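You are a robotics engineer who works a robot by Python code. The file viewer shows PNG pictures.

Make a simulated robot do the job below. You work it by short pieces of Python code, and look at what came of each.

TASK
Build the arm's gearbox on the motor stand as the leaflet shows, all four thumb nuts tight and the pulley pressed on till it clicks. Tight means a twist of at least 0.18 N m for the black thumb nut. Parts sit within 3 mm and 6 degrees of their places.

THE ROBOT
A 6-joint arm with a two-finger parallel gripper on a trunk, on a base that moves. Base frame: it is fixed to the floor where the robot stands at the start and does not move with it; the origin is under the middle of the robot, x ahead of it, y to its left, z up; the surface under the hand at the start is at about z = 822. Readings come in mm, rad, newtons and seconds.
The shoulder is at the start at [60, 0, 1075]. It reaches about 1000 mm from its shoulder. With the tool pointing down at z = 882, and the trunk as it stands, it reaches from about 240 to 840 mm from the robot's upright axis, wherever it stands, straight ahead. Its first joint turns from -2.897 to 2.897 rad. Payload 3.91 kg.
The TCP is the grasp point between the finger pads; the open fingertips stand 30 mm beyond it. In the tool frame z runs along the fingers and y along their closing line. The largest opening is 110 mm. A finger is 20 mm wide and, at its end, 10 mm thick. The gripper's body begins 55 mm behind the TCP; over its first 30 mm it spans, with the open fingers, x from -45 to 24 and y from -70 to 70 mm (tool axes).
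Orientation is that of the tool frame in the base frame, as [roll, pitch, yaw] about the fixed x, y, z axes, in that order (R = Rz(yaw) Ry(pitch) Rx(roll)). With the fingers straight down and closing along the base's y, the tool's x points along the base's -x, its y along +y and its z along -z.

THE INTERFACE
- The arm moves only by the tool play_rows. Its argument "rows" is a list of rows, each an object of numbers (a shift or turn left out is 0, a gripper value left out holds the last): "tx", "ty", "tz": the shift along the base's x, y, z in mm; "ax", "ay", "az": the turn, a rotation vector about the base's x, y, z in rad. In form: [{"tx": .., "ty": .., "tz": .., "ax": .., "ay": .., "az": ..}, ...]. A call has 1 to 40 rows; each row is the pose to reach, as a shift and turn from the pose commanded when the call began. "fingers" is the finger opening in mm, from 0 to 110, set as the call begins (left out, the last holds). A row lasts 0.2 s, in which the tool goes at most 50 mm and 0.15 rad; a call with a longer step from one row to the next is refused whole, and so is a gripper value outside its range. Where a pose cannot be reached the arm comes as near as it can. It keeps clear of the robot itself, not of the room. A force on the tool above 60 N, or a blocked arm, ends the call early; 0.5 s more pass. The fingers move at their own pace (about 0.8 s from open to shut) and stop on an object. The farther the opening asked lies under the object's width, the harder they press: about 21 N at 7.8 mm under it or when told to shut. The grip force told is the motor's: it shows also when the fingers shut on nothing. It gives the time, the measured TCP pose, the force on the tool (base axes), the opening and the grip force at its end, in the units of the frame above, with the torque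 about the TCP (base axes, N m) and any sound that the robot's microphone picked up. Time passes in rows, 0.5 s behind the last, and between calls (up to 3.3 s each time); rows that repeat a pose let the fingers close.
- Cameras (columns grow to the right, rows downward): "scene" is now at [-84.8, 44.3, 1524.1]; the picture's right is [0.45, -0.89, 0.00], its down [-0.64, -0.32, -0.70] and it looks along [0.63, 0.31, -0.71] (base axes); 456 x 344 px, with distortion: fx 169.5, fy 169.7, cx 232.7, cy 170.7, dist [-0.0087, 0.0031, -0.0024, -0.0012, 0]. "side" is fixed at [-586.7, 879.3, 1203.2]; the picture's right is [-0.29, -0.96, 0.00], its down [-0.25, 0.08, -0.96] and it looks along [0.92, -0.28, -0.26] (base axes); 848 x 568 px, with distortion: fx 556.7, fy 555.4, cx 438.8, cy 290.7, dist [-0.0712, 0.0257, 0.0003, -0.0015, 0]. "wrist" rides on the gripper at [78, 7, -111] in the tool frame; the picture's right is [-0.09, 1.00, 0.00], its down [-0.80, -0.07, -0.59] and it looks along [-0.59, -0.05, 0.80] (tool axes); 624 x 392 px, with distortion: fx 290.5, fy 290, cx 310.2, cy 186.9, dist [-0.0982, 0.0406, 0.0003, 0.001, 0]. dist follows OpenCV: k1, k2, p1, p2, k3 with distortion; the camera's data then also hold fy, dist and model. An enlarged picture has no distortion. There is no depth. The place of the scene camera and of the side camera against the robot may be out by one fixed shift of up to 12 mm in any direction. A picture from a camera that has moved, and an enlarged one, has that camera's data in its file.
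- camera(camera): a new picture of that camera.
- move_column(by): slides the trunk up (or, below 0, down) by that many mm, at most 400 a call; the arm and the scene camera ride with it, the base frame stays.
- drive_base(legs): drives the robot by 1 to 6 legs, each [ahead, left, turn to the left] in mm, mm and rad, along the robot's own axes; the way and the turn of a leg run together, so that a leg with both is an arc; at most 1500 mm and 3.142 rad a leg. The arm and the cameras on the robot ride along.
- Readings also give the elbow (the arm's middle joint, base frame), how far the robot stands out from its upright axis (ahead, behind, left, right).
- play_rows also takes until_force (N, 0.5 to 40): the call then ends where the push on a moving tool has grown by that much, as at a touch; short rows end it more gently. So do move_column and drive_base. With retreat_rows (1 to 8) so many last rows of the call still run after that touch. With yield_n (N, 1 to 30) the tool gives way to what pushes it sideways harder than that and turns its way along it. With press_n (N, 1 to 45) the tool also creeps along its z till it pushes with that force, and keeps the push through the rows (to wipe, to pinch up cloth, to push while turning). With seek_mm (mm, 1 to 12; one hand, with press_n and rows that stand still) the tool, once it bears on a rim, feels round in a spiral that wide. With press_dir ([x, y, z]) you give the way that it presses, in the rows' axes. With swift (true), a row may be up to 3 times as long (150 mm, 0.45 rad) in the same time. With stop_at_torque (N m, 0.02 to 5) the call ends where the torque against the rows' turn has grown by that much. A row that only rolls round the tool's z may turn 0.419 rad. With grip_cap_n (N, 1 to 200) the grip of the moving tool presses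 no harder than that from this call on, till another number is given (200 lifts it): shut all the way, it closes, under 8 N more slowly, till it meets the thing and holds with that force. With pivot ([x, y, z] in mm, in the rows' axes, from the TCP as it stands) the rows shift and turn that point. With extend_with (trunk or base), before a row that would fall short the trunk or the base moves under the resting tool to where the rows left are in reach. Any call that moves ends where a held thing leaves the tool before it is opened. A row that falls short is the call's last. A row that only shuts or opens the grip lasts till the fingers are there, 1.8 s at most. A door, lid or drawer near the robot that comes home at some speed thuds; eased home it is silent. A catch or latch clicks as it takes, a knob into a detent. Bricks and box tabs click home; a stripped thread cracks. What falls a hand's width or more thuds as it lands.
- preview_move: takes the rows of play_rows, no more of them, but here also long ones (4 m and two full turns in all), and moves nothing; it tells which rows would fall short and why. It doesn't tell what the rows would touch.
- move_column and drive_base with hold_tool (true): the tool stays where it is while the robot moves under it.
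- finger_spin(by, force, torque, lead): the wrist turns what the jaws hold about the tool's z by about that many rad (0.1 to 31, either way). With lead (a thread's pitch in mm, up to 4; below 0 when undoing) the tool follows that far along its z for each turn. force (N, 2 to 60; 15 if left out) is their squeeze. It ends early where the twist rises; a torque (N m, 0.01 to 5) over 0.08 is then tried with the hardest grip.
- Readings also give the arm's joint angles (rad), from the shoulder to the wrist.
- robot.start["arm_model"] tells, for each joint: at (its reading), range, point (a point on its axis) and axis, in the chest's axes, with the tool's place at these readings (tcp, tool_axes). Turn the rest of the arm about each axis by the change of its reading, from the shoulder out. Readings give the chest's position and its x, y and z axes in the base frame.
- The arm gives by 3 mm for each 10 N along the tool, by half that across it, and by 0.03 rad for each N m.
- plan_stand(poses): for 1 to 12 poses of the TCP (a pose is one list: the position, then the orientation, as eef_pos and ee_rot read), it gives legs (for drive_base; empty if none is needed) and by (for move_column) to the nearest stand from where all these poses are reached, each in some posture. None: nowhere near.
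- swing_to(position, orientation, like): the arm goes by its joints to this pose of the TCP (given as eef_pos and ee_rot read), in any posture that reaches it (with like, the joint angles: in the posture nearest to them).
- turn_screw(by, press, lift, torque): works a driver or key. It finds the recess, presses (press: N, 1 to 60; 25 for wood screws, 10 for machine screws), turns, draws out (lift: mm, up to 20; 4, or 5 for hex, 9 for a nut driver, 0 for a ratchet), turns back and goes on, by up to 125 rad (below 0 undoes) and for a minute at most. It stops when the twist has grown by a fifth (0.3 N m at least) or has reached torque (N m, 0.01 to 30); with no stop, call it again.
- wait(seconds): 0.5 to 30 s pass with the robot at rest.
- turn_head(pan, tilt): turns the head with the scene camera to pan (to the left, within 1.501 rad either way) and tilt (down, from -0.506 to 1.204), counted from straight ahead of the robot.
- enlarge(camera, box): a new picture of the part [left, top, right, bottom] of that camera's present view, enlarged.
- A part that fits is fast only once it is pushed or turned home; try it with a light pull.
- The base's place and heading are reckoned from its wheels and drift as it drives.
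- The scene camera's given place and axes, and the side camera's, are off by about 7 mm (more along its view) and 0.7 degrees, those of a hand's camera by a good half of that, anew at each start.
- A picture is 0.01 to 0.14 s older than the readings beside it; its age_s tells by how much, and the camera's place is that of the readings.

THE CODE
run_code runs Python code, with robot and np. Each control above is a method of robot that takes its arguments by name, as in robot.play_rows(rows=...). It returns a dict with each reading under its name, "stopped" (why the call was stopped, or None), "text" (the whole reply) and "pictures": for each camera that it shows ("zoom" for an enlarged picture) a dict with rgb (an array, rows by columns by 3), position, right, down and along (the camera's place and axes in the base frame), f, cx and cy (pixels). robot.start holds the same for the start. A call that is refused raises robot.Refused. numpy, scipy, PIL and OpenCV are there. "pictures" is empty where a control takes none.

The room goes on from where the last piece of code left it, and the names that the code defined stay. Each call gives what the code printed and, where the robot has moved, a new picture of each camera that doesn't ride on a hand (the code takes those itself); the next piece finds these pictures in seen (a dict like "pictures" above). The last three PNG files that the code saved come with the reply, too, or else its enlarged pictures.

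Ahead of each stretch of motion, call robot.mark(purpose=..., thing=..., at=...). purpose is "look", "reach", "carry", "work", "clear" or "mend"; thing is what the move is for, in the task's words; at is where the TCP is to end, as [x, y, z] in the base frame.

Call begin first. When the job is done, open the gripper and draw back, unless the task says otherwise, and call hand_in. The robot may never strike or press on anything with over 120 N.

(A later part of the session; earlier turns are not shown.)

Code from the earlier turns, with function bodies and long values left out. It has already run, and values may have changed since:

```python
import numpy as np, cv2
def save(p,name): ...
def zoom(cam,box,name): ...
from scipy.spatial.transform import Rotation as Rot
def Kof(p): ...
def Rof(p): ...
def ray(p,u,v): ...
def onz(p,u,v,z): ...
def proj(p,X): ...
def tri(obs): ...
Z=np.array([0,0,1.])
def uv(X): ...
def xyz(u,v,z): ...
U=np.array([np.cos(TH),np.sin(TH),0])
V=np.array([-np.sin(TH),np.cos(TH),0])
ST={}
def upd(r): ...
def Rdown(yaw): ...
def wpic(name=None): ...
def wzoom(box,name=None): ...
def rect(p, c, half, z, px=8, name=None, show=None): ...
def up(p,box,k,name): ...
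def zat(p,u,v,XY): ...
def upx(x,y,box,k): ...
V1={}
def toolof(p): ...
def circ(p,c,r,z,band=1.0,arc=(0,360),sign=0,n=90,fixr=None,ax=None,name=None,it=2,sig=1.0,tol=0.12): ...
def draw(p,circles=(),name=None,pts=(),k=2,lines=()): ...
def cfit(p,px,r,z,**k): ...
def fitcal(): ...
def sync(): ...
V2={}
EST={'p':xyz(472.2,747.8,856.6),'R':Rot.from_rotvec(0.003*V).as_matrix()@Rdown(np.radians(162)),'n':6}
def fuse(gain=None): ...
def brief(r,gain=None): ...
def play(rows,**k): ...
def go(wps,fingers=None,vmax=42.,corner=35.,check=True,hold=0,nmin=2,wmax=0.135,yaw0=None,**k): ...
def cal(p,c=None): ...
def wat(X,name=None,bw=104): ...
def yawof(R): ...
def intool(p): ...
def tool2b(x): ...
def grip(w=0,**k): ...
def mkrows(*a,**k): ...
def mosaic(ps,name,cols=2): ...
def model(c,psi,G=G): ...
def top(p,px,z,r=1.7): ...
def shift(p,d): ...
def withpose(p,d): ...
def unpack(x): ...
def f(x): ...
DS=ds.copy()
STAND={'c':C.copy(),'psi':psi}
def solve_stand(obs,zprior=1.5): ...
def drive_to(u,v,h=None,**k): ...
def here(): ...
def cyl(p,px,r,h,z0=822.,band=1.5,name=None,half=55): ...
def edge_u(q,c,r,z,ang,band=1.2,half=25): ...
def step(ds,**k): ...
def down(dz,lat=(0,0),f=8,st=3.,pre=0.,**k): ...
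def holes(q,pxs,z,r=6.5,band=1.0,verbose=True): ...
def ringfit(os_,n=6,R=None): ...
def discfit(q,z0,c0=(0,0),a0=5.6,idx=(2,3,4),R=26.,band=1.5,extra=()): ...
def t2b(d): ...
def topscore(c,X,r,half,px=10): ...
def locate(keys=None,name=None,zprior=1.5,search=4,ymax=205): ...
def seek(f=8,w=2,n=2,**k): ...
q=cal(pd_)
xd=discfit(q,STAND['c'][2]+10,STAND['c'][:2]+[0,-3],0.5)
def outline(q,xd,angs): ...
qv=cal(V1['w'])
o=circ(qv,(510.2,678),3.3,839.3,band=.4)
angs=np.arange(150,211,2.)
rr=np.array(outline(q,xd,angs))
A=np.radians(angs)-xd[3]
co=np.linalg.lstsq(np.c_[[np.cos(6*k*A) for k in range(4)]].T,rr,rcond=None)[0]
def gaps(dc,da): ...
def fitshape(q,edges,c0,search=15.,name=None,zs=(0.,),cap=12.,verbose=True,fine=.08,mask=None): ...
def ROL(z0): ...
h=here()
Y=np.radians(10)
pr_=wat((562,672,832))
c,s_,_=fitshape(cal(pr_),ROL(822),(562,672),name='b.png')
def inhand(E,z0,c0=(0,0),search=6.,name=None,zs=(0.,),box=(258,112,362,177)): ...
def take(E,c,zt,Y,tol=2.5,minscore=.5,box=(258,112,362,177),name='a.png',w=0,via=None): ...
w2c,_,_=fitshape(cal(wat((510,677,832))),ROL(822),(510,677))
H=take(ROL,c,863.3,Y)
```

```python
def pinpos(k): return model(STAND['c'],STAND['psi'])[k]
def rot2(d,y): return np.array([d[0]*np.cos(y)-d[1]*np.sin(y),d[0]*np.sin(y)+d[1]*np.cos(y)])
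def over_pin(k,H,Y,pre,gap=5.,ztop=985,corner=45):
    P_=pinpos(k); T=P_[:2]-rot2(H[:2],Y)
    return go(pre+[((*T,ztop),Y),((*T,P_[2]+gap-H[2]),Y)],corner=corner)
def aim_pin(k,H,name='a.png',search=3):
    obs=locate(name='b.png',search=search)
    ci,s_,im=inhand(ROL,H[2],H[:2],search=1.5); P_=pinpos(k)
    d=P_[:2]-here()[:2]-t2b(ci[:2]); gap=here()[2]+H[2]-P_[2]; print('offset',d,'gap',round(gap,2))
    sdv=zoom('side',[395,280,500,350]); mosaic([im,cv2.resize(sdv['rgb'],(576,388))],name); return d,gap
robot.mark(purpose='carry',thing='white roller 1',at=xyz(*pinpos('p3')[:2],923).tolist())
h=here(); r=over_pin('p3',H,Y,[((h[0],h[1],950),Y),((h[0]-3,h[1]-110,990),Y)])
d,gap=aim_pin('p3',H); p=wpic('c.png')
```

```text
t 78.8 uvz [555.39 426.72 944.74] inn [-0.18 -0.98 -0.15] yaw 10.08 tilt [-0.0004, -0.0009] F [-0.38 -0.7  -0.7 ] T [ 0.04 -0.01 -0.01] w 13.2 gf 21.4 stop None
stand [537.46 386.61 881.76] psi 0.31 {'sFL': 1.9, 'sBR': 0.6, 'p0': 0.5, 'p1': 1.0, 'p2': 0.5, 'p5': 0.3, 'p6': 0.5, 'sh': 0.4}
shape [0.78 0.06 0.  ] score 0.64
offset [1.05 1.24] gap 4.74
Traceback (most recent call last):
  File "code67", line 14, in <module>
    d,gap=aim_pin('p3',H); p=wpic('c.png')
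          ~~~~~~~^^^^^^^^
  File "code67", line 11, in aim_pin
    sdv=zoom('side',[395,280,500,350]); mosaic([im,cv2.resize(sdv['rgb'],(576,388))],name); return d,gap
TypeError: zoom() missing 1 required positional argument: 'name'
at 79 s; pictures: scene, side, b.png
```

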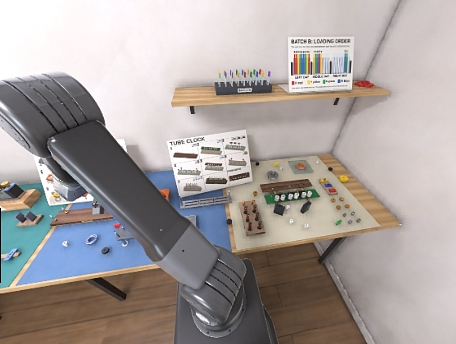

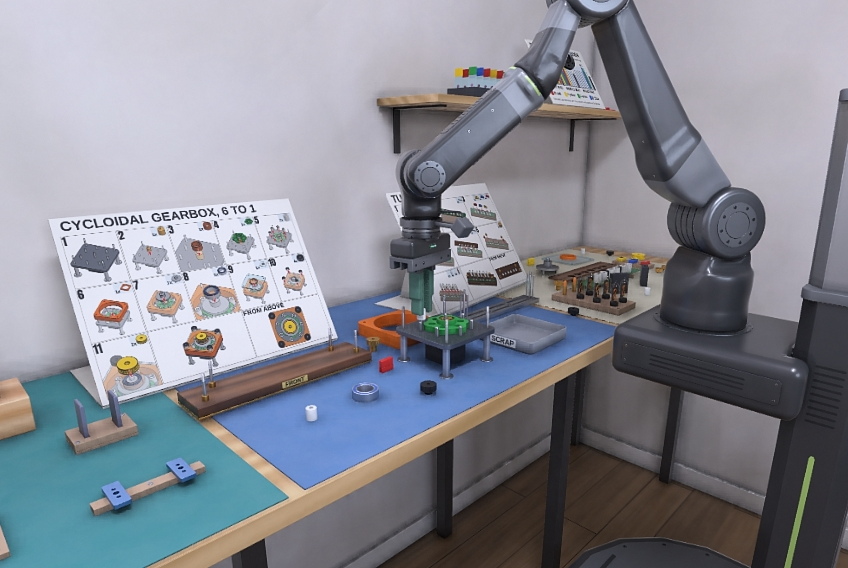

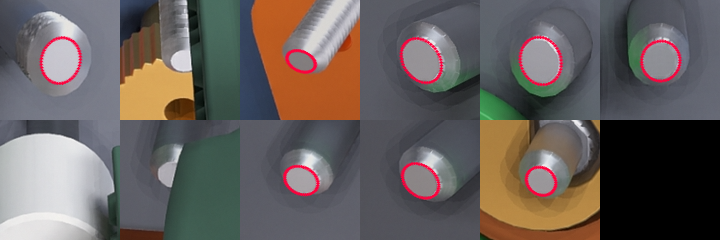

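```python
def zoom(cam,box,name=None):
    p=robot.enlarge(camera=cam,box=[int(round(b)) for b in box])['pictures']['zoom']
    if name: save(p,name)
    return p
s1=zoom('side',[395,285,470,340])
r=down(4.74+17+1.2,(1.05,1.24),f=6)
print('height over plate',here()[2]+H[2]-STAND['c'][2])
s2=zoom('side',[395,285,470,340]); mosaic([s1,s2],'a.png'); ci,s_,im=inhand(ROL,H[2],H[:2],search=1.5,name='b.png')
```

```text
t 81.1 uvz [556.27 428.02 922.29] inn [-0.66  0.24  1.97] yaw 10.15 tilt [-0.0007, -0.0014] F [-0.11 -1.88  2.8 ] T [-0.04  0.01 -0.02] w 13.2 gf 21.0 stop None
height over plate -0.7103712260352495
shape [ 0.78 -0.02  0.  ] score 0.66
at 81 s; pictures: scene, side, a.png, b.png
```

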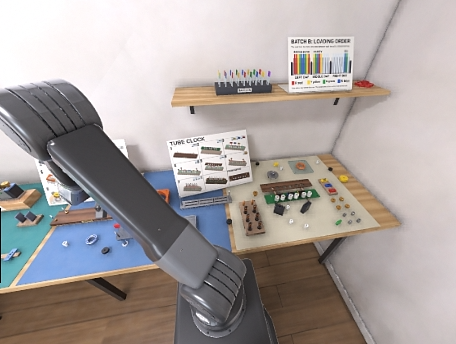

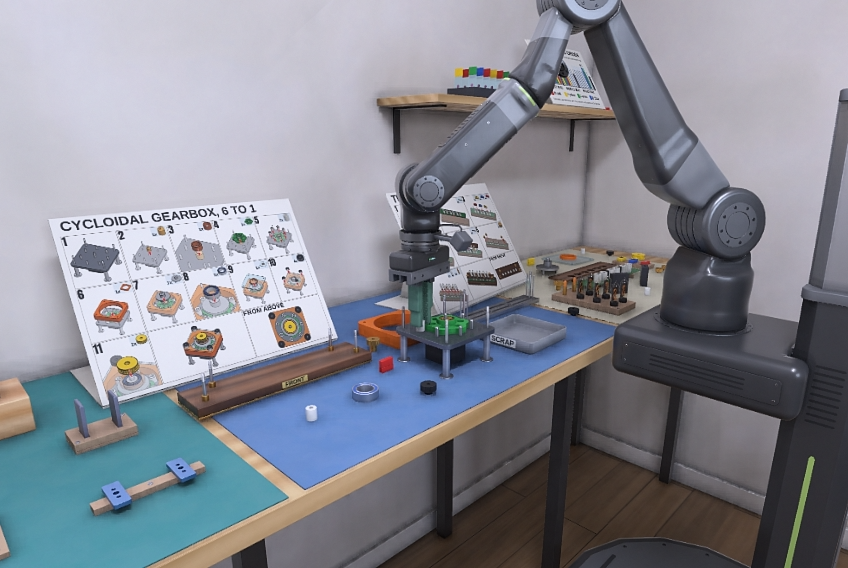

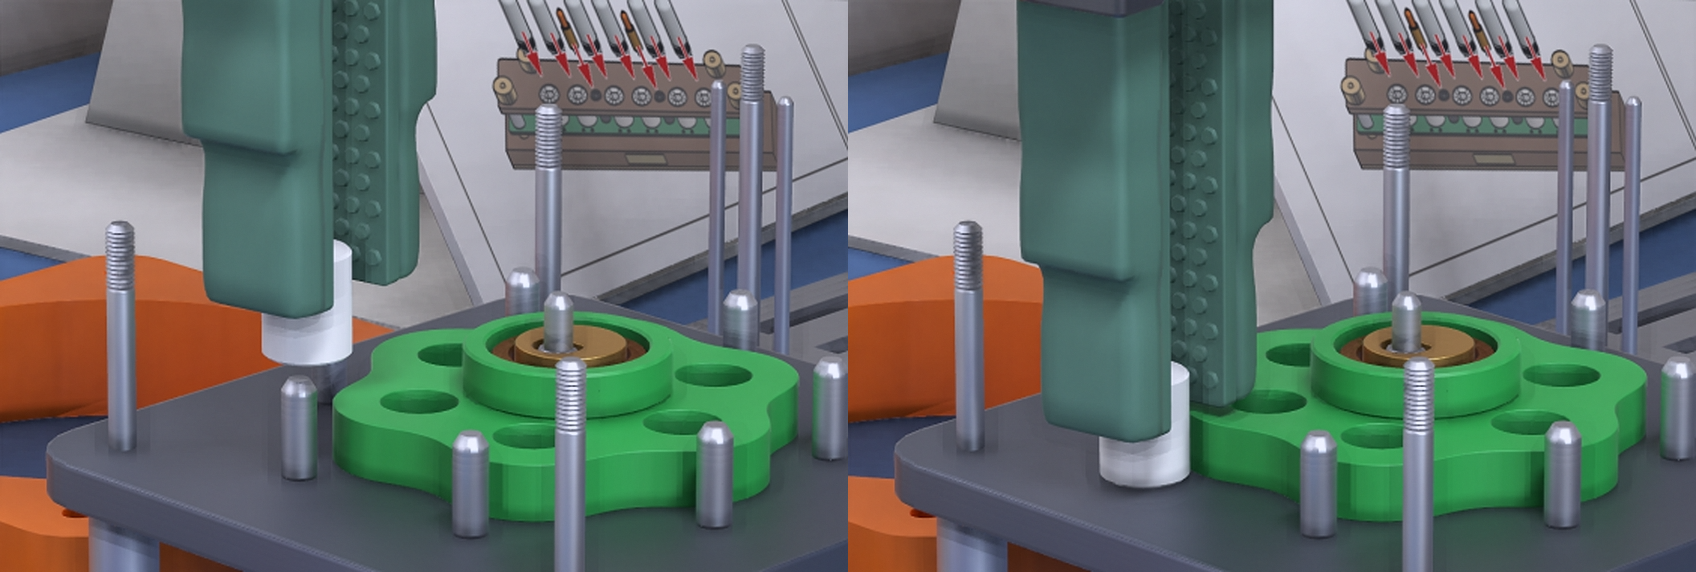

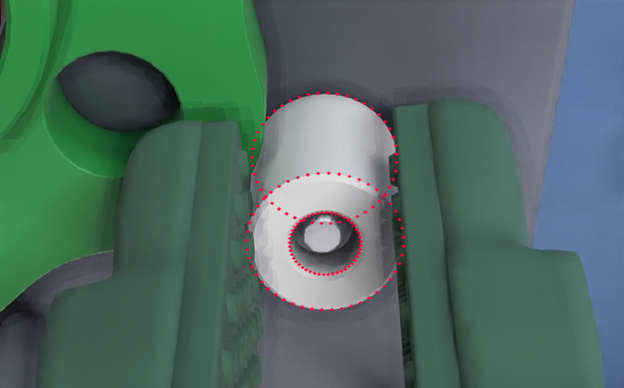

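```python
def aim_pin(k,H,name='a.png',search=3):
    obs=locate(name='b.png',search=search)
    ci,s_,im=inhand(ROL,H[2],H[:2],search=1.5); P_=pinpos(k)
    d=P_[:2]-here()[:2]-t2b(ci[:2]); gap=here()[2]+H[2]-P_[2]; print('offset',d,'gap',round(gap,2)); return d,gap,s_,len(obs)
def put_roller(k,H,search=3):
    d,gap,s_,n=aim_pin(k,H,search=search)
    if s_<.45 or n<3 or np.hypot(*d)>6 or gap<1.5: print('CHECK'); return False
    r=down(gap+17+1.2,d,f=6); hh=here()[2]+H[2]-STAND['c'][2]; print('height over plate',round(hh,2))
    s2=zoom('side',[395,285,500,355]); ci,s_,im=inhand(ROL,H[2],H[:2],search=1.5); mosaic([im,cv2.resize(s2['rgb'],(576,388))],'a.png')
    return hh<1.5
robot.mark(purpose='clear',thing='white roller 1',at=xyz(*here()[:2],985).tolist())
r=grip(26)
robot.mark(purpose='reach',thing='white roller 2',at=xyz(*w2c[:2],863).tolist())
h=here()
r=go([((h[0],h[1],985),Y),((520,610,960),Y),((*w2c[:2],905),Y)],corner=40)
c,s_,_=fitshape(cal(wat((*w2c[:2],832))),ROL(822),w2c,name='c.png')
H=take(ROL,c,863.3,Y) if s_>.5 else None; print(H)
```

```text
t 81.9 uvz [556.02 427.83 922.31] inn [-1.02 -0.79  0.1 ] yaw 9.7 tilt [-0.0013, -0.004] F [-0.31  0.06  0.9 ] T [-0.04 -0.03  0.01] w 26.4 gf 0.1 stop None
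    ['mean force: [0.2, -0.63, 0.99]']
t 84.3 uvz [513.42 677.03 904.81] inn [ 1.37 -0.34 -0.76] yaw 10.1 tilt [-0.0006, 0.0008] F [ 0.75  0.96 -0.7 ] T [-0.01 -0.03  0.  ] w 26.4 gf 0.0 stop None
shape [514.48 677.16   0.  ] score 0.73
t 85.6 uvz [514.25 677.09 863.21] inn [-0.91 -0.28 -0.37] yaw 10.08 tilt [-0.0007, 0.0015] F [ 0.99  0.15 -0.1 ] T [-0.    0.01  0.01] w 26.4 gf 0.0 stop None
shape [0.32 0.24 0.  ] score 0.69
t 86.3 uvz [514.19 677.05 863.13] inn [-0.26 -0.17 -0.3 ] yaw 10.14 tilt [-0.0012, 0.0017] F [-0.1 -0.4 -0.2] T [ 0.02  0.01 -0.01] w 13.7 gf 20.7 stop None
    ['mean force: [-0.13, -0.06, 0.03]']
shape [ 0.44 -0.04  0.  ] score 0.63
[  0.44  -0.04 -41.21]
at 86 s; pictures: scene, side, c.png, a.png
```

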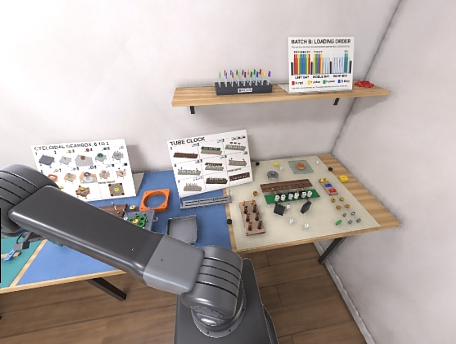

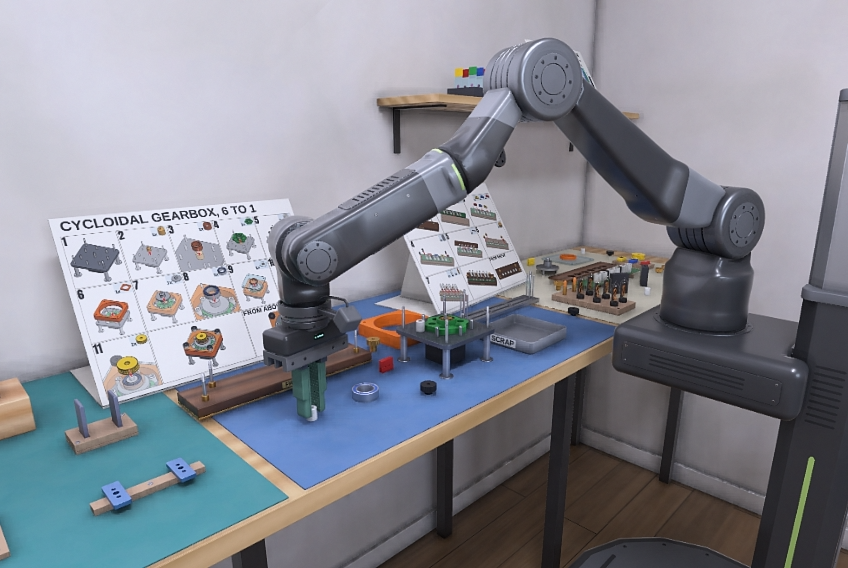

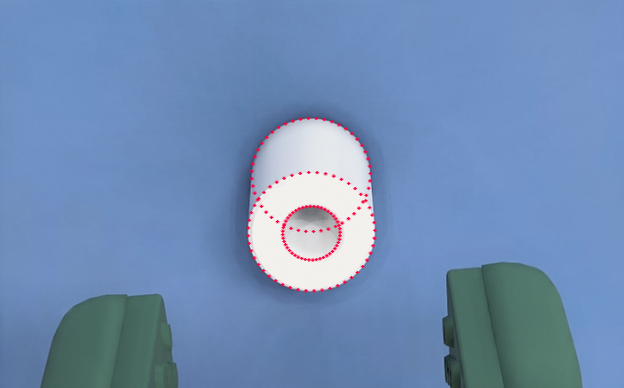

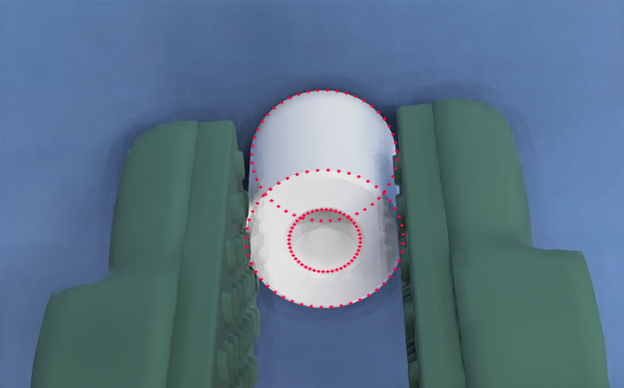

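```python
robot.mark(purpose='carry',thing='white roller 2',at=xyz(*pinpos('p2')[:2],923).tolist())
h=here(); r=over_pin('p2',H,Y,[((h[0],h[1],950),Y),((h[0],h[1]-110,990),Y)])
ok=put_roller('p2',H); print(ok)
zc=zoom('scene',[235,150,385,245],'c.png')
```

```text
t 88.9 uvz [517.14 427.85 945.03] inn [ 1.21 -0.22  0.28] yaw 10.11 tilt [0.0023, 0.0008] F [ 0.01  0.22 -0.3 ] T [-0.    0.01 -0.02] w 13.7 gf 20.7 stop None
stand [536.11 386.   881.34] psi 0.37 {'sFR': 1.2, 'sFL': 0.6, 'p0': 0.3, 'p1': 1.0, 'p3': 1.8, 'p5': 1.5, 'p6': 0.5, 'sh': 0.5}
shape [ 0.46 -0.1   0.  ] score 0.65
offset [-1.73 -0.52] gap 5.49
t 91.2 uvz [515.42 427.26 921.6 ] inn [ 0.04 -0.28  1.04] yaw 10.18 tilt [0.0045, 0.0008] F [ 1.82 -0.42  4.2 ] T [-0.02 -0.06  0.  ] w 13.7 gf 20.8 stop None
height over plate -0.94
shape [ 0.46 -0.1   0.  ] score 0.71
True
at 91 s; pictures: scene, side, b.png, a.png, c.png
```

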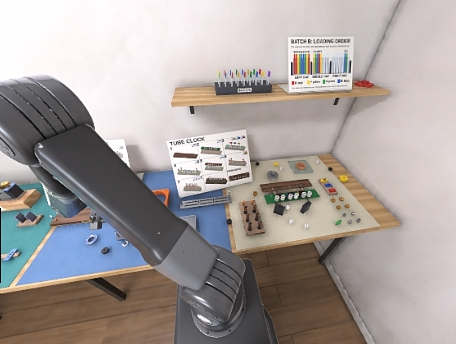

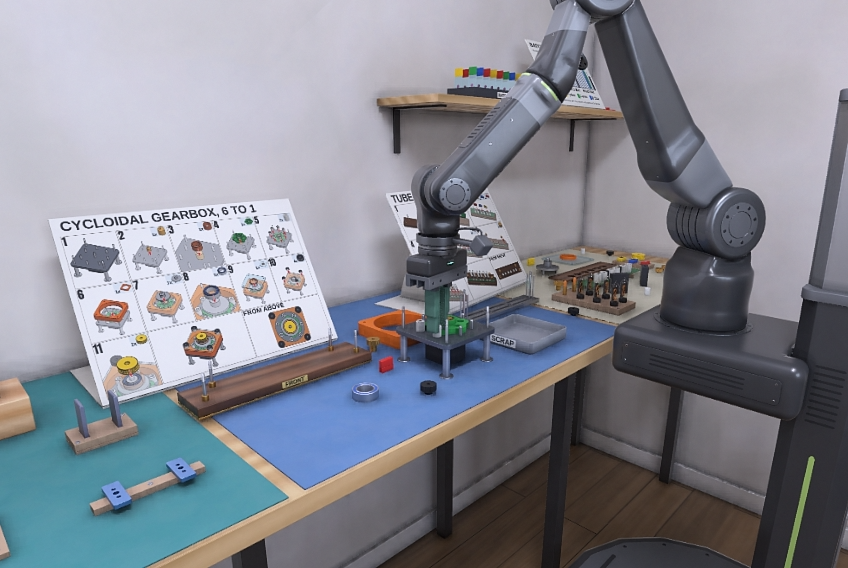

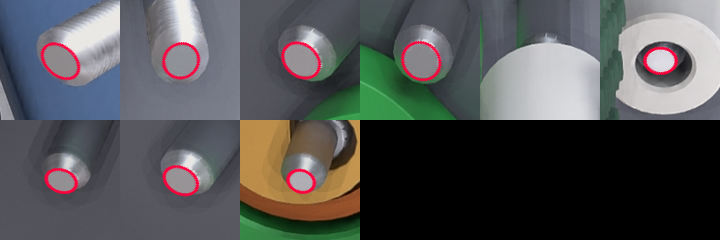

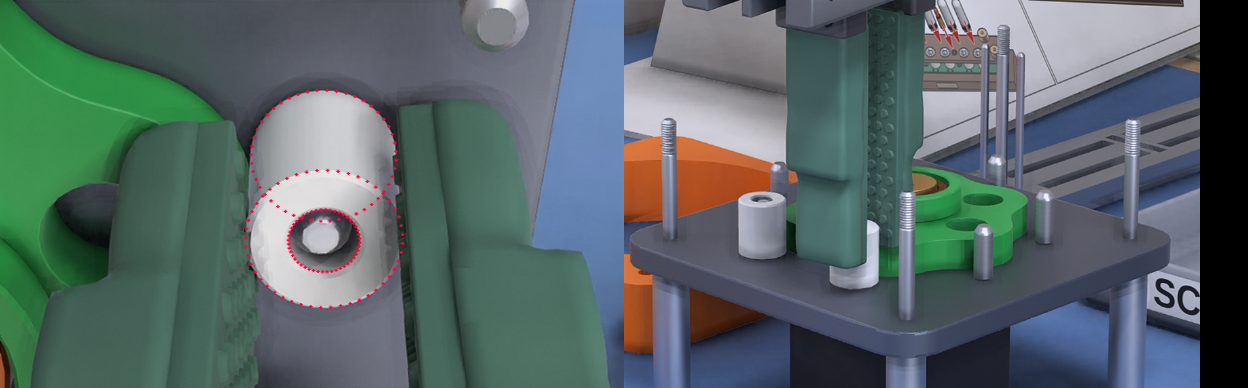

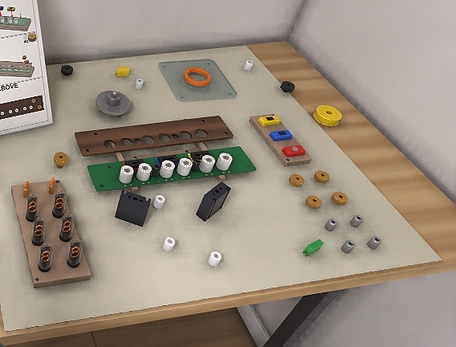

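```python
POS={n:uv(onz(zc,*px,z)) for n,px,z in [('w3',(169,240),840),('w4',(215,254),840),('w6',(159,198),840),('w7',(139,81),840),('w5',(248,62),840),('nut4',(67,68),836),('nut3',(288,85),836),('carrier',(113,100),845),('cover',(197,75),836),('pulley',(327,112),838)]}
print(POS)
robot.mark(purpose='clear',thing='white roller 2',at=xyz(*here()[:2],985).tolist())
r=grip(26)
B=POS['w3'][:2]+[-3,-12]
robot.mark(purpose='reach',thing='white roller 3',at=xyz(*B,863).tolist())
h=here(); Y=np.radians(-15)
r=go([((h[0],h[1],995),np.radians(10)),((500,-230,985),Y),((*B,920),Y)],corner=45)
p=wpic('b.png'); c,s_,_=fitshape(cal(wat((*B,832),bw=130)),ROL(822),B,search=20,name='c.png')
```

```text
{'w3': array([ 480.51, -284.46,  840.  ]), 'w4': array([ 448.28, -343.78,  840.  ]), 'w6': array([ 558.36, -299.06,  840.  ]), 'w7': array([ 851.6 , -370.83,  840.  ]), 'w5': array([ 881.65, -630.82,  840.  ]), 'nut4': array([ 919.16, -233.07,  836.  ]), 'nut3': array([ 801.75, -678.28,  836.  ]), 'carrier': array([ 796.49, -295.8 ,  845.  ]), 'cover': array([ 858.53, -503.41,  836.  ]), 'pulley': array([ 713.37, -706.23,  838.  ])}
t 92.4 uvz [515.29 427.35 921.91] inn [-0.52  0.37  1.22] yaw 10.19 tilt [0.005, 0.0007] F [-0.52  0.51  1.1 ] T [-0.   -0.01  0.04] w 25.8 gf 0.1 stop None
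    ['mean force: [0.28, 0.34, 0.02]']
t 97.8 uvz [ 477.24 -296.21  919.98] inn [-1.1   1.   -0.09] yaw -15.01 tilt [-0.0004, 0.0005] F [0.49 0.07 0.2 ] T [0.01 0.02 0.  ] w 25.8 gf 0.0 stop None
shape [ 477.43 -298.54    0.  ] score 0.51
at 98 s; pictures: scene, side, b.png, c.png
```

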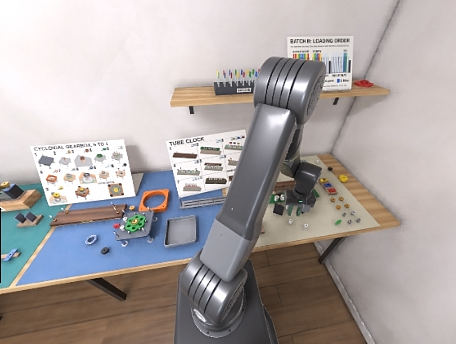

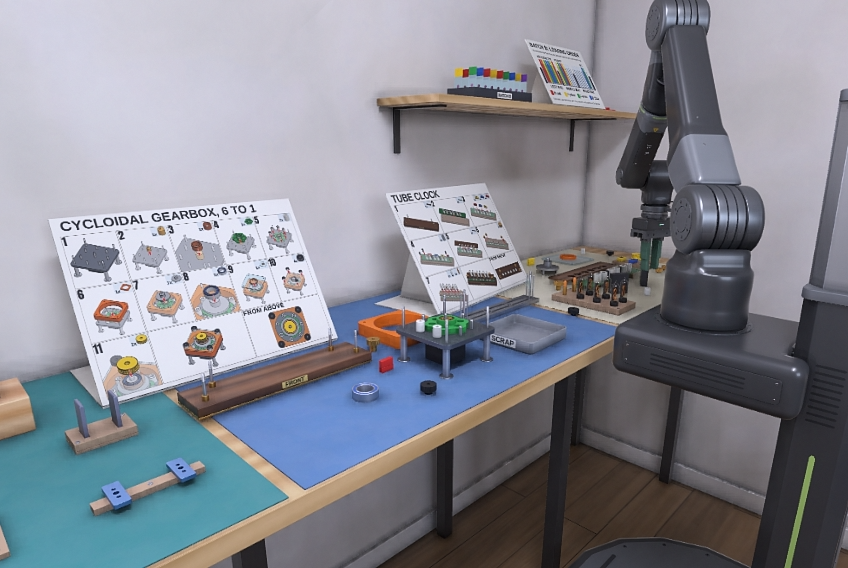

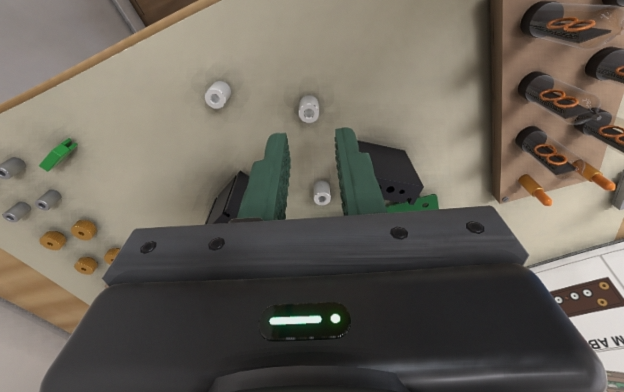

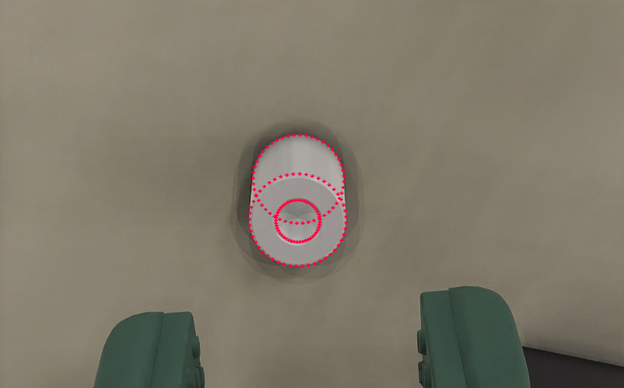

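```python
pf=cal(p); 
POS['w4'],_,i1=fitshape(cal(wat(uv(onz(pf,217,95,832)))),ROL(822),uv(onz(pf,217,95,832)),search=8)
POS['w6'],_,i2=fitshape(cal(wat(uv(onz(pf,322,192,832)))),ROL(822),uv(onz(pf,322,192,832)),search=8)
blk=wzoom([300,120,460,220]); mosaic([i1,i2,blk],'c.png')
H=take(ROL,c,863.3,Y,minscore=.38); print(H)
if H is not None:
    robot.mark(purpose='carry',thing='white roller 3',at=xyz(*pinpos('p4')[:2],923).tolist())
    h=here(); r=over_pin('p4',H,0.,[((h[0],h[1],985),Y),((h[0]+20,h[1]+150,995),Y)])
    ok=put_roller('p4',H); print(ok)
```

```text
shape [ 443.36 -357.03    0.  ] score 0.55
shape [ 556.29 -315.34    0.  ] score 0.64
t 99.1 uvz [ 477.3  -298.36  863.13] inn [-0.54  0.7  -0.69] yaw -15.01 tilt [-0.0008, 0.0011] F [ 0.1  0.4 -1. ] T [-0.01 -0.03  0.01] w 25.8 gf 0.1 stop None
shape [-1.04 -0.72  0.  ] score 0.48
t 99.9 uvz [ 477.42 -298.13  863.25] inn [0.51 0.91 0.5 ] yaw -15.01 tilt [-0.0007, 0.0021] F [ 0.09 -0.05  0.5 ] T [-0.   -0.01  0.  ] w 13.9 gf 21.2 stop None
    ['mean force: [0.04, 0.08, 0.27]']
shape [-1.16  0.04  0.  ] score 0.47
[ -1.16   0.04 -41.13]
t 105.3 uvz [582.19 396.4  944.65] inn [ 0.56 -0.36  0.73] yaw -0.14 tilt [0.0007, 0.0012] F [ 0.15 -0.77  1.8 ] T [-0.02  0.01  0.01] w 13.9 gf 21.1 stop None
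stand [536.22 384.32 882.83] psi 0.78 {'sBL': 0.8, 'sBR': 1.0, 'p2': 0.2, 'p3': 1.6, 'p5': 0.1, 'p6': 0.1, 'sh': 1.0}
shape [-1.06 -0.02  0.  ] score 0.62
offset [-0.2  -1.21] gap 3.69
t 107.6 uvz [581.99 395.12 923.02] inn [-0.01 -0.27  1.03] yaw -0.45 tilt [0.0048, 0.0076] F [3.85 2.69 1.4 ] T [ 0.08 -0.1  -0.01] w 13.9 gf 21.0 stop None
height over plate -0.94
shape [-1.06 -0.02  0.  ] score 0.58
True
at 108 s; pictures: scene, side, c.png, b.png, a.png
```

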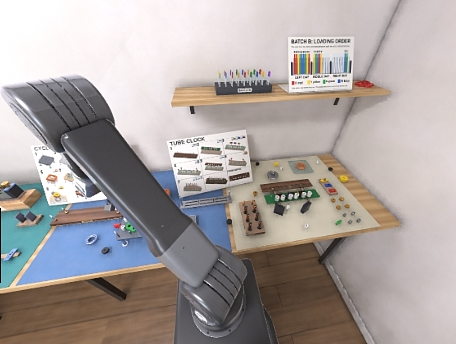

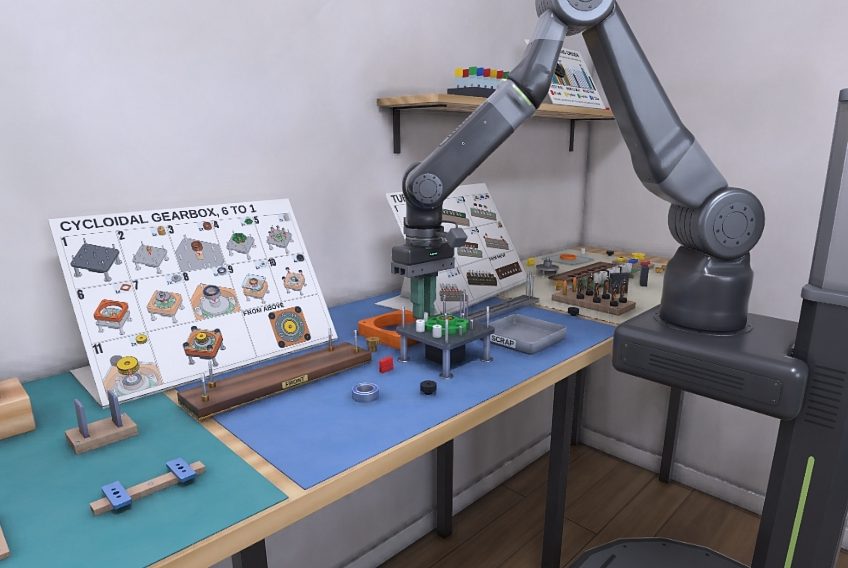

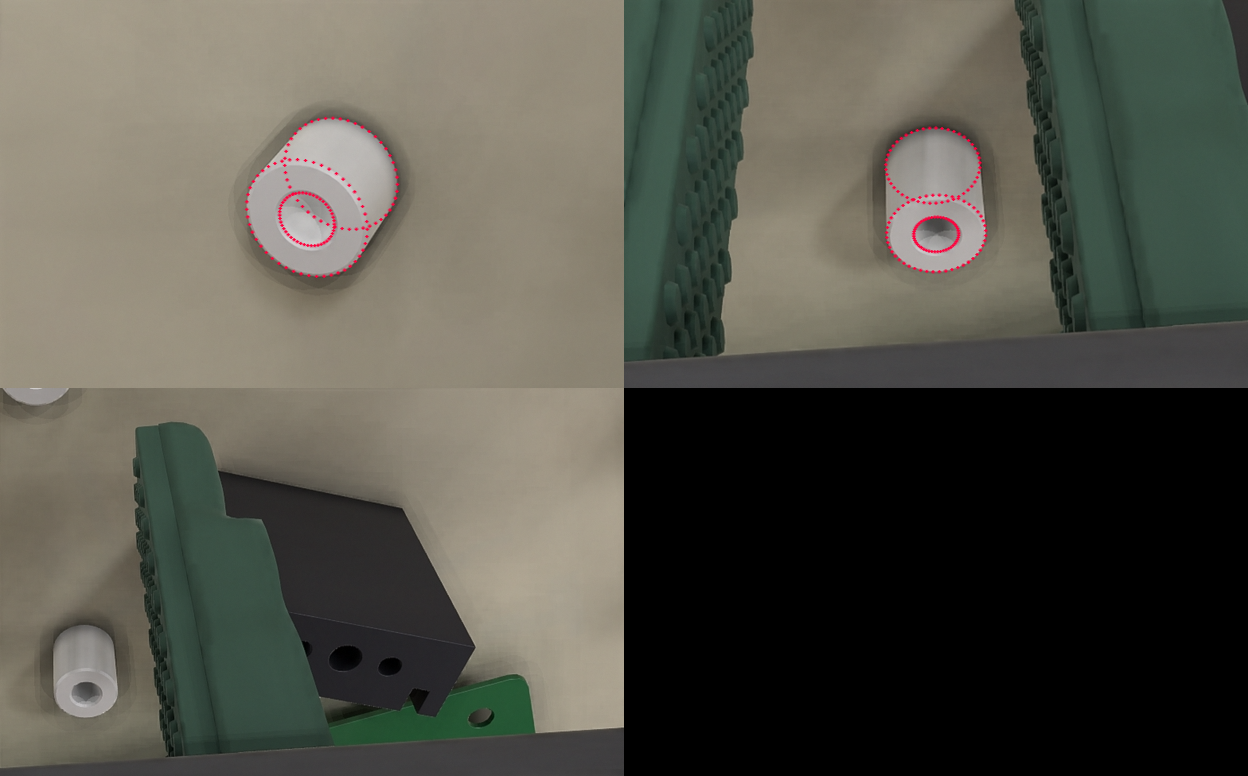

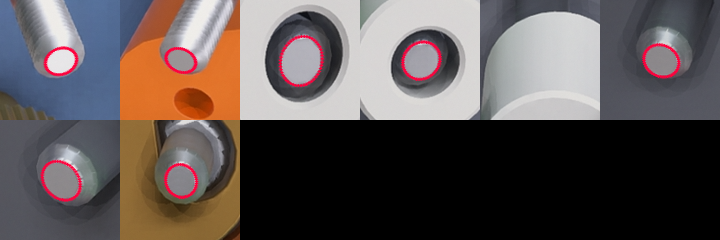

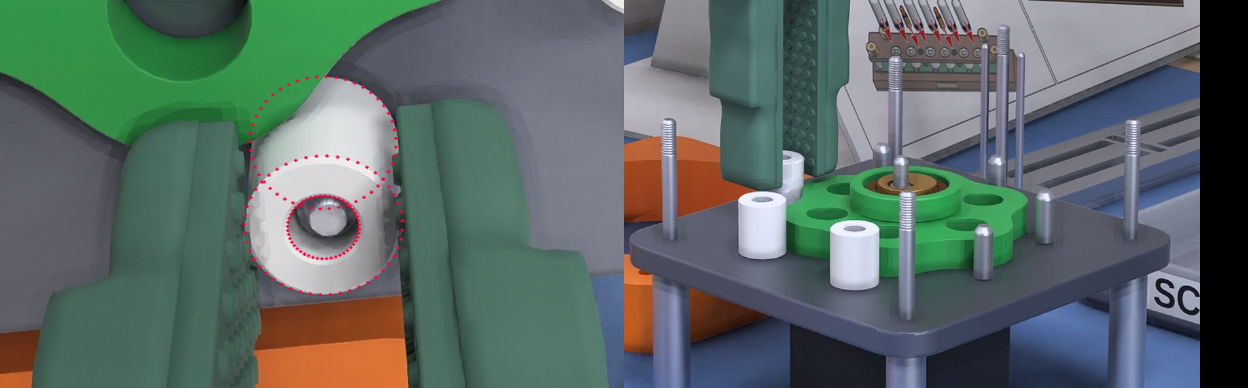

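```python
def fetch_roller(n,B,Yg,mid,hover=908,search=12,w=26):
    robot.mark(purpose='clear',thing='white roller %d'%(n-1),at=xyz(*here()[:2],985).tolist())
    grip(w); y0=yawof(ST['R'])
    robot.mark(purpose='reach',thing='white roller %d'%n,at=xyz(*B[:2],863).tolist())
    h=here(); go([((h[0],h[1],995),y0)]+mid+[((*B[:2],hover),Yg)],corner=45)
    c,s_,_=fitshape(cal(wat((*B[:2],832),bw=130)),ROL(822),B,search=search,name='c.png'); return c,s_
Y=np.radians(-15)
c,s_=fetch_roller(4,POS['w4'],Y,[((460,-290,985),Y)])
H=take(ROL,c,863.3,Y,minscore=.38) if s_>.42 else None; print(H)
if H is not None:
    robot.mark(purpose='carry',thing='white roller 4',at=xyz(*pinpos('p1')[:2],923).tolist())
    h=here(); r=over_pin('p1',H,0.,[((h[0],h[1],985),Y),((h[0]+10,h[1]+150,995),Y)])
    ok=put_roller('p1',H); print(ok)
```

```text
t 109.2 uvz [581.84 395.2  923.15] inn [-0.57  0.32  0.52] yaw -0.41 tilt [0.005, 0.0067] F [-0.47 -0.66 -0.9 ] T [-0.04 -0.01 -0.01] w 26.1 gf 0.1 stop None
    ['mean force: [0.57, 0.96, -0.37]']
t 114.9 uvz [ 443.61 -356.74  907.9 ] inn [ 1.    1.17 -0.39] yaw -14.54 tilt [-0.002, -0.0059] F [ 0.13 -0.18  0.2 ] T [-0.02  0.    0.02] w 26.1 gf 0.0 stop None
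shape [ 441.68 -357.91    0.  ] score 0.58
t 116.2 uvz [ 441.81 -358.29  862.97] inn [ 0.53 -1.49 -1.33] yaw -15.01 tilt [-0.0016, -0.0013] F [-0.06 -0.53 -0.6 ] T [ 0.04 -0.02  0.01] w 26.1 gf 0.0 stop None
shape [0.56 2.16 0.  ] score 0.56
t 116.9 uvz [ 441.81 -358.49  862.82] inn [ 0.   -0.8  -0.58] yaw -15.02 tilt [-0.003, -0.0015] F [0.23 0.22 0.6 ] T [ 0.04 -0.02 -0.03] w 13.3 gf 21.0 stop None
    ['mean force: [-0.02, 0.25, -0.13]']
shape [1.32 0.04 0.  ] score 0.52
[  1.32   0.04 -40.97]
t 122.9 uvz [490.09 394.15 945.76] inn [ 0.69  1.02 -0.15] yaw -0.05 tilt [-0.0009, 0.0011] F [ 1.17  0.27 -0.6 ] T [-0.    0.01 -0.02] w 13.3 gf 20.8 stop None
stand [536.66 384.39 881.67] psi 0.66 {'sFR': 0.8, 'sFL': 0.2, 'p0': 0.4, 'p2': 0.7, 'p6': 0.8, 'sh': 0.7}
shape [ 1.42 -0.1   0.  ] score 0.64
offset [0.19 0.06] gap 6.13
t 125.4 uvz [490.46 394.28 921.82] inn [0.7  0.26 1.54] yaw -0.09 tilt [-0.0007, 0.0036] F [2.25 1.63 1.3 ] T [ 0.06 -0.06  0.01] w 13.3 gf 20.8 stop None
height over plate -0.82
shape [ 1.42 -0.02  0.  ] score 0.66
True
at 125 s; pictures: scene, side, c.png, b.png, a.png
```

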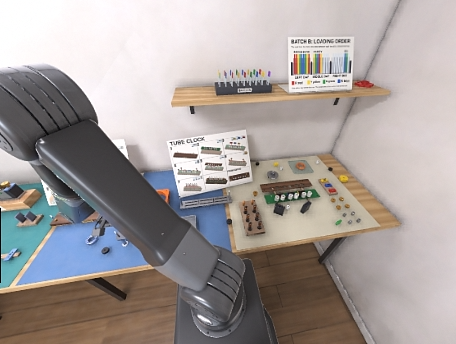

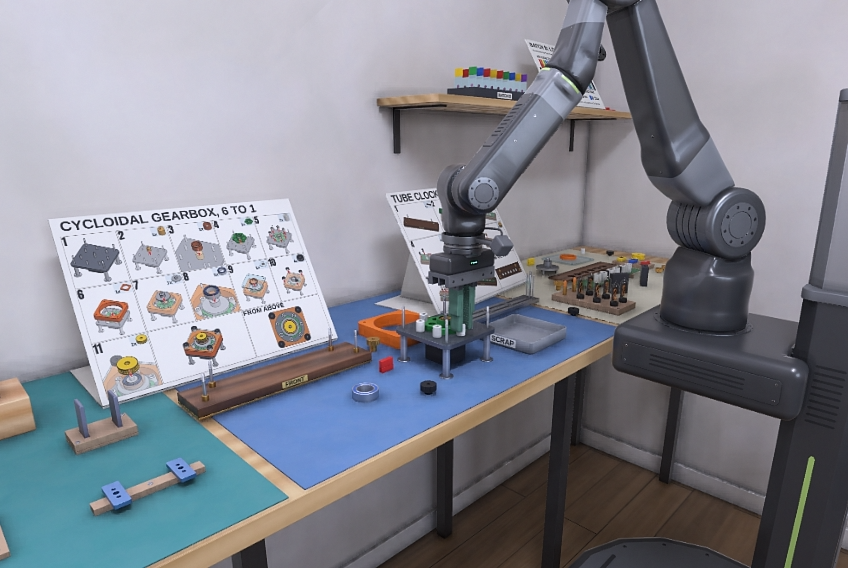

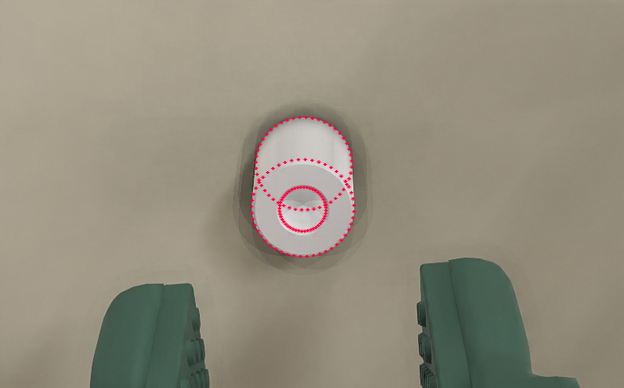

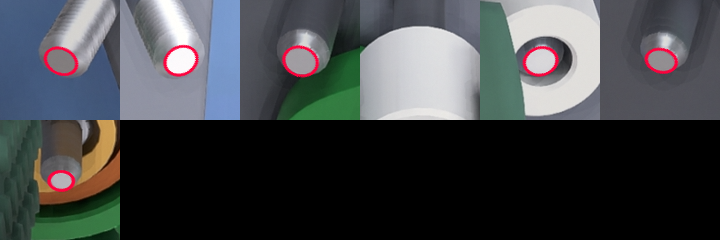

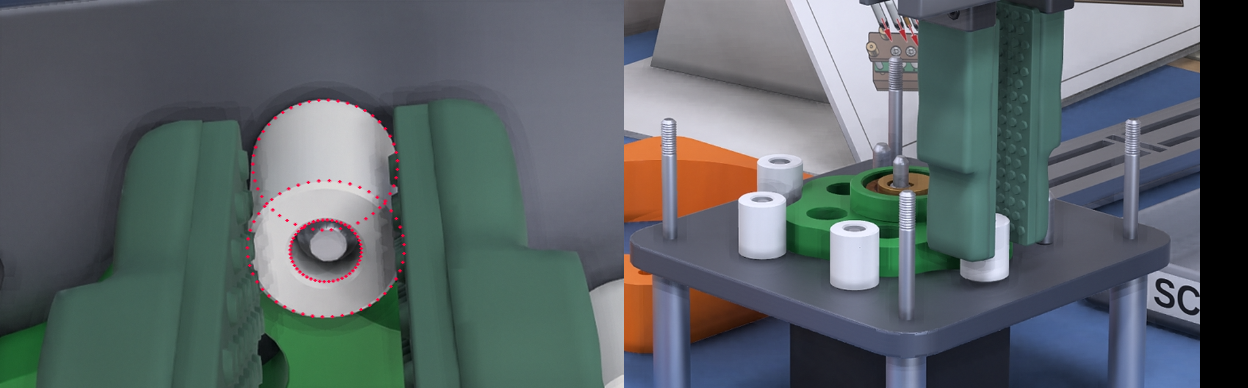

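```python
def fuse(gain=None):
    r=ST['r']; p=robot.camera(camera='wrist')['pictures']['wrist']; t,R=toolof(p)
    mp=(t+np.array(r['eef_pos']))/2; mR=Rot.from_matrix(np.array([R,Rot.from_euler('xyz',r['ee_rot']).as_matrix()])).mean().as_matrix()
    g=max(2/(EST['n']+2),0.2) if gain is None else gain
    inn=mp-EST['p']
    if np.linalg.norm(inn)>4: g=1.
    EST['n']=2 if g==1 else EST['n']+2
    EST['p']=EST['p']+g*inn; dr=Rot.from_matrix(mR@EST['R'].T).as_rotvec(); ST['dr']=dr
    gr=1. if (np.linalg.norm(dr)>0.02 or 'measured one' in (r['stopped'] or '')) else (0.3 if np.linalg.norm(dr)<0.004 else 0.1)
    EST['R']=Rot.from_rotvec(gr*dr).as_matrix()@EST['R']
    ST['p']=EST['p'].copy(); ST['R']=EST['R'].copy(); ST['mp']=mp; return inn
qb=cal(blk); A=onz(qb,403,121,822); zt=zat(qb,475,259,A); print(zt)
print(uv(A),uv(onz(qb,220,83,822)),[uv(onz(qb,*t,zt)) for t in [(475,259),(437,328),(290,224),(320,309),(345,269)]])
zc2=zoom('scene',[265,185,325,235],'a.png')
zs=shift(zoom('side',[590,255,665,305],'b.png'),DS)
```

```text
873.8432923371861
[ 543.97 -234.95  822.  ] [ 520.46 -271.26  822.  ] [array([ 544.  , -235.06,  873.84]), array([ 558.75, -244.16,  873.84]), array([ 524.14, -265.9 ,  873.84]), array([ 546.02, -264.81,  873.84]), array([ 537.95, -258.4 ,  873.84])]
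at 125 s; pictures: a.png, b.png
```

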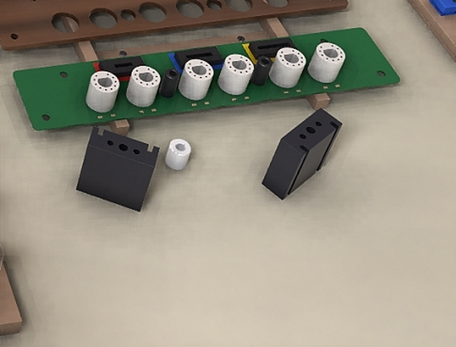

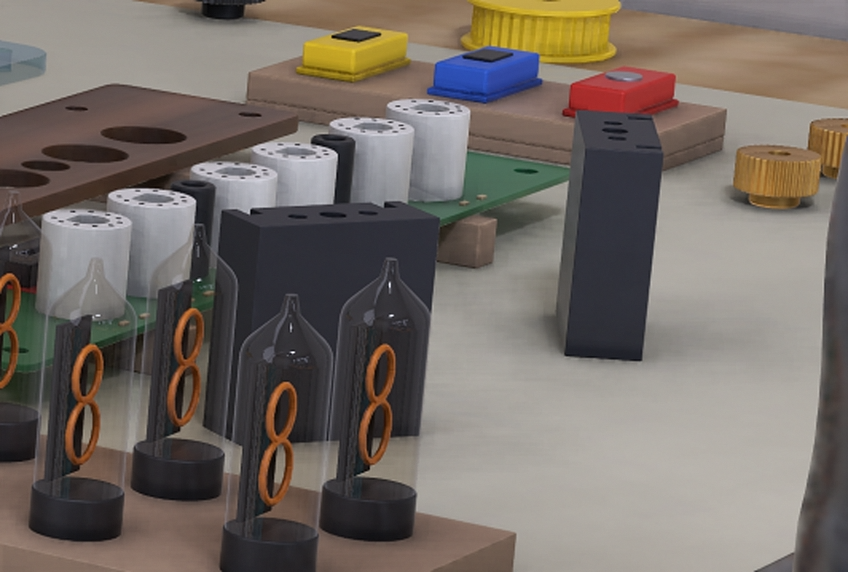

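```python
Y=np.radians(-20)
c,s_=fetch_roller(5,POS['w6'],Y,[((545,-250,995),Y)],hover=915)
H=take(ROL,c,863.3,Y,minscore=.38,tol=3) if s_>.42 else None; print(H)
if H is not None:
    robot.mark(purpose='carry',thing='white roller 5',at=xyz(*pinpos('p5')[:2],923).tolist())
    h=here(); r=over_pin('p5',H,Y,[((h[0],h[1],995),Y)])
    ok=put_roller('p5',H); print(ok)
```

```text
t 126.1 uvz [490.58 394.09 921.93] inn [ 0.59 -0.93  0.56] yaw -0.08 tilt [-0.0007, 0.0028] F [-1.05 -0.68  1.6 ] T [-0.06  0.02 -0.03] w 26.1 gf 0.5 stop None
    ['mean force: [0.6, 1.08, 1.69]']
t 131.5 uvz [ 556.16 -315.43  914.78] inn [-0.64 -0.46 -1.09] yaw -20.02 tilt [-0.0, -0.0003] F [-0.8   0.21 -0.2 ] T [-0.   -0.01 -0.05] w 26.1 gf 0.0 stop None
shape [ 557.33 -314.06    0.  ] score 0.57
t 133.0 uvz [ 557.38 -314.04  863.03] inn [ 0.26  0.13 -1.36] yaw -20.04 tilt [-0.0001, -0.0008] F [-0.04  0.14 -0.1 ] T [-0.    0.01 -0.03] w 26.1 gf 0.0 stop None
shape [-1.52 -2.16  0.  ] score 0.52
t 133.7 uvz [ 557.43 -313.96  862.82] inn [ 0.24  0.4  -1.03] yaw -20.06 tilt [-0.0005, -0.0011] F [ 0.75 -0.29 -0.5 ] T [-0.01  0.02  0.01] w 13.6 gf 21.0 stop None
    ['mean force: [-0.24, 0.09, 0.01]']
shape [-1.48 -0.04  0.  ] score 0.48
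[ -1.48  -0.04 -41.03]
t 139.2 uvz [574.05 355.22 944.89] inn [-1.55 -2.16  1.  ] yaw -20.05 tilt [-0.0005, 0.0] F [ 0.06 -0.94 -0.6 ] T [-0.    0.01  0.01] w 13.6 gf 20.8 stop None
stand [537.11 385.97 881.76] psi 0.61 {'sFR': 0.7, 'sBL': 0.5, 'p0': 1.7, 'p3': 0.6, 'p4': 0.8, 'p6': 0.2, 'sh': 0.9}
shape [-1.38 -0.02  0.  ] score 0.64
offset [0.63 2.  ] gap 5.11
t 142.0 uvz [574.73 357.3  922.03] inn [0.04 0.08 0.45] yaw -20.07 tilt [-0.0004, -0.0004] F [ 1.42 -1.57 -0.2 ] T [-0.02 -0.05 -0.03] w 13.3 gf 21.2 stop stopped in row 10: the force on the tool changed by as much as was asked; the commanded pose now lies on the row's line, as far along as the tool got
    ["stopped in row 10: the force on the tool changed by as much as was asked; the commanded pose now lies on the row's line, as far along as the tool got"]
height over plate -0.75
shape [-1.3  -0.02  0.  ] score 0.5
True
at 142 s; pictures: scene, side, c.png, b.png, a.png
```

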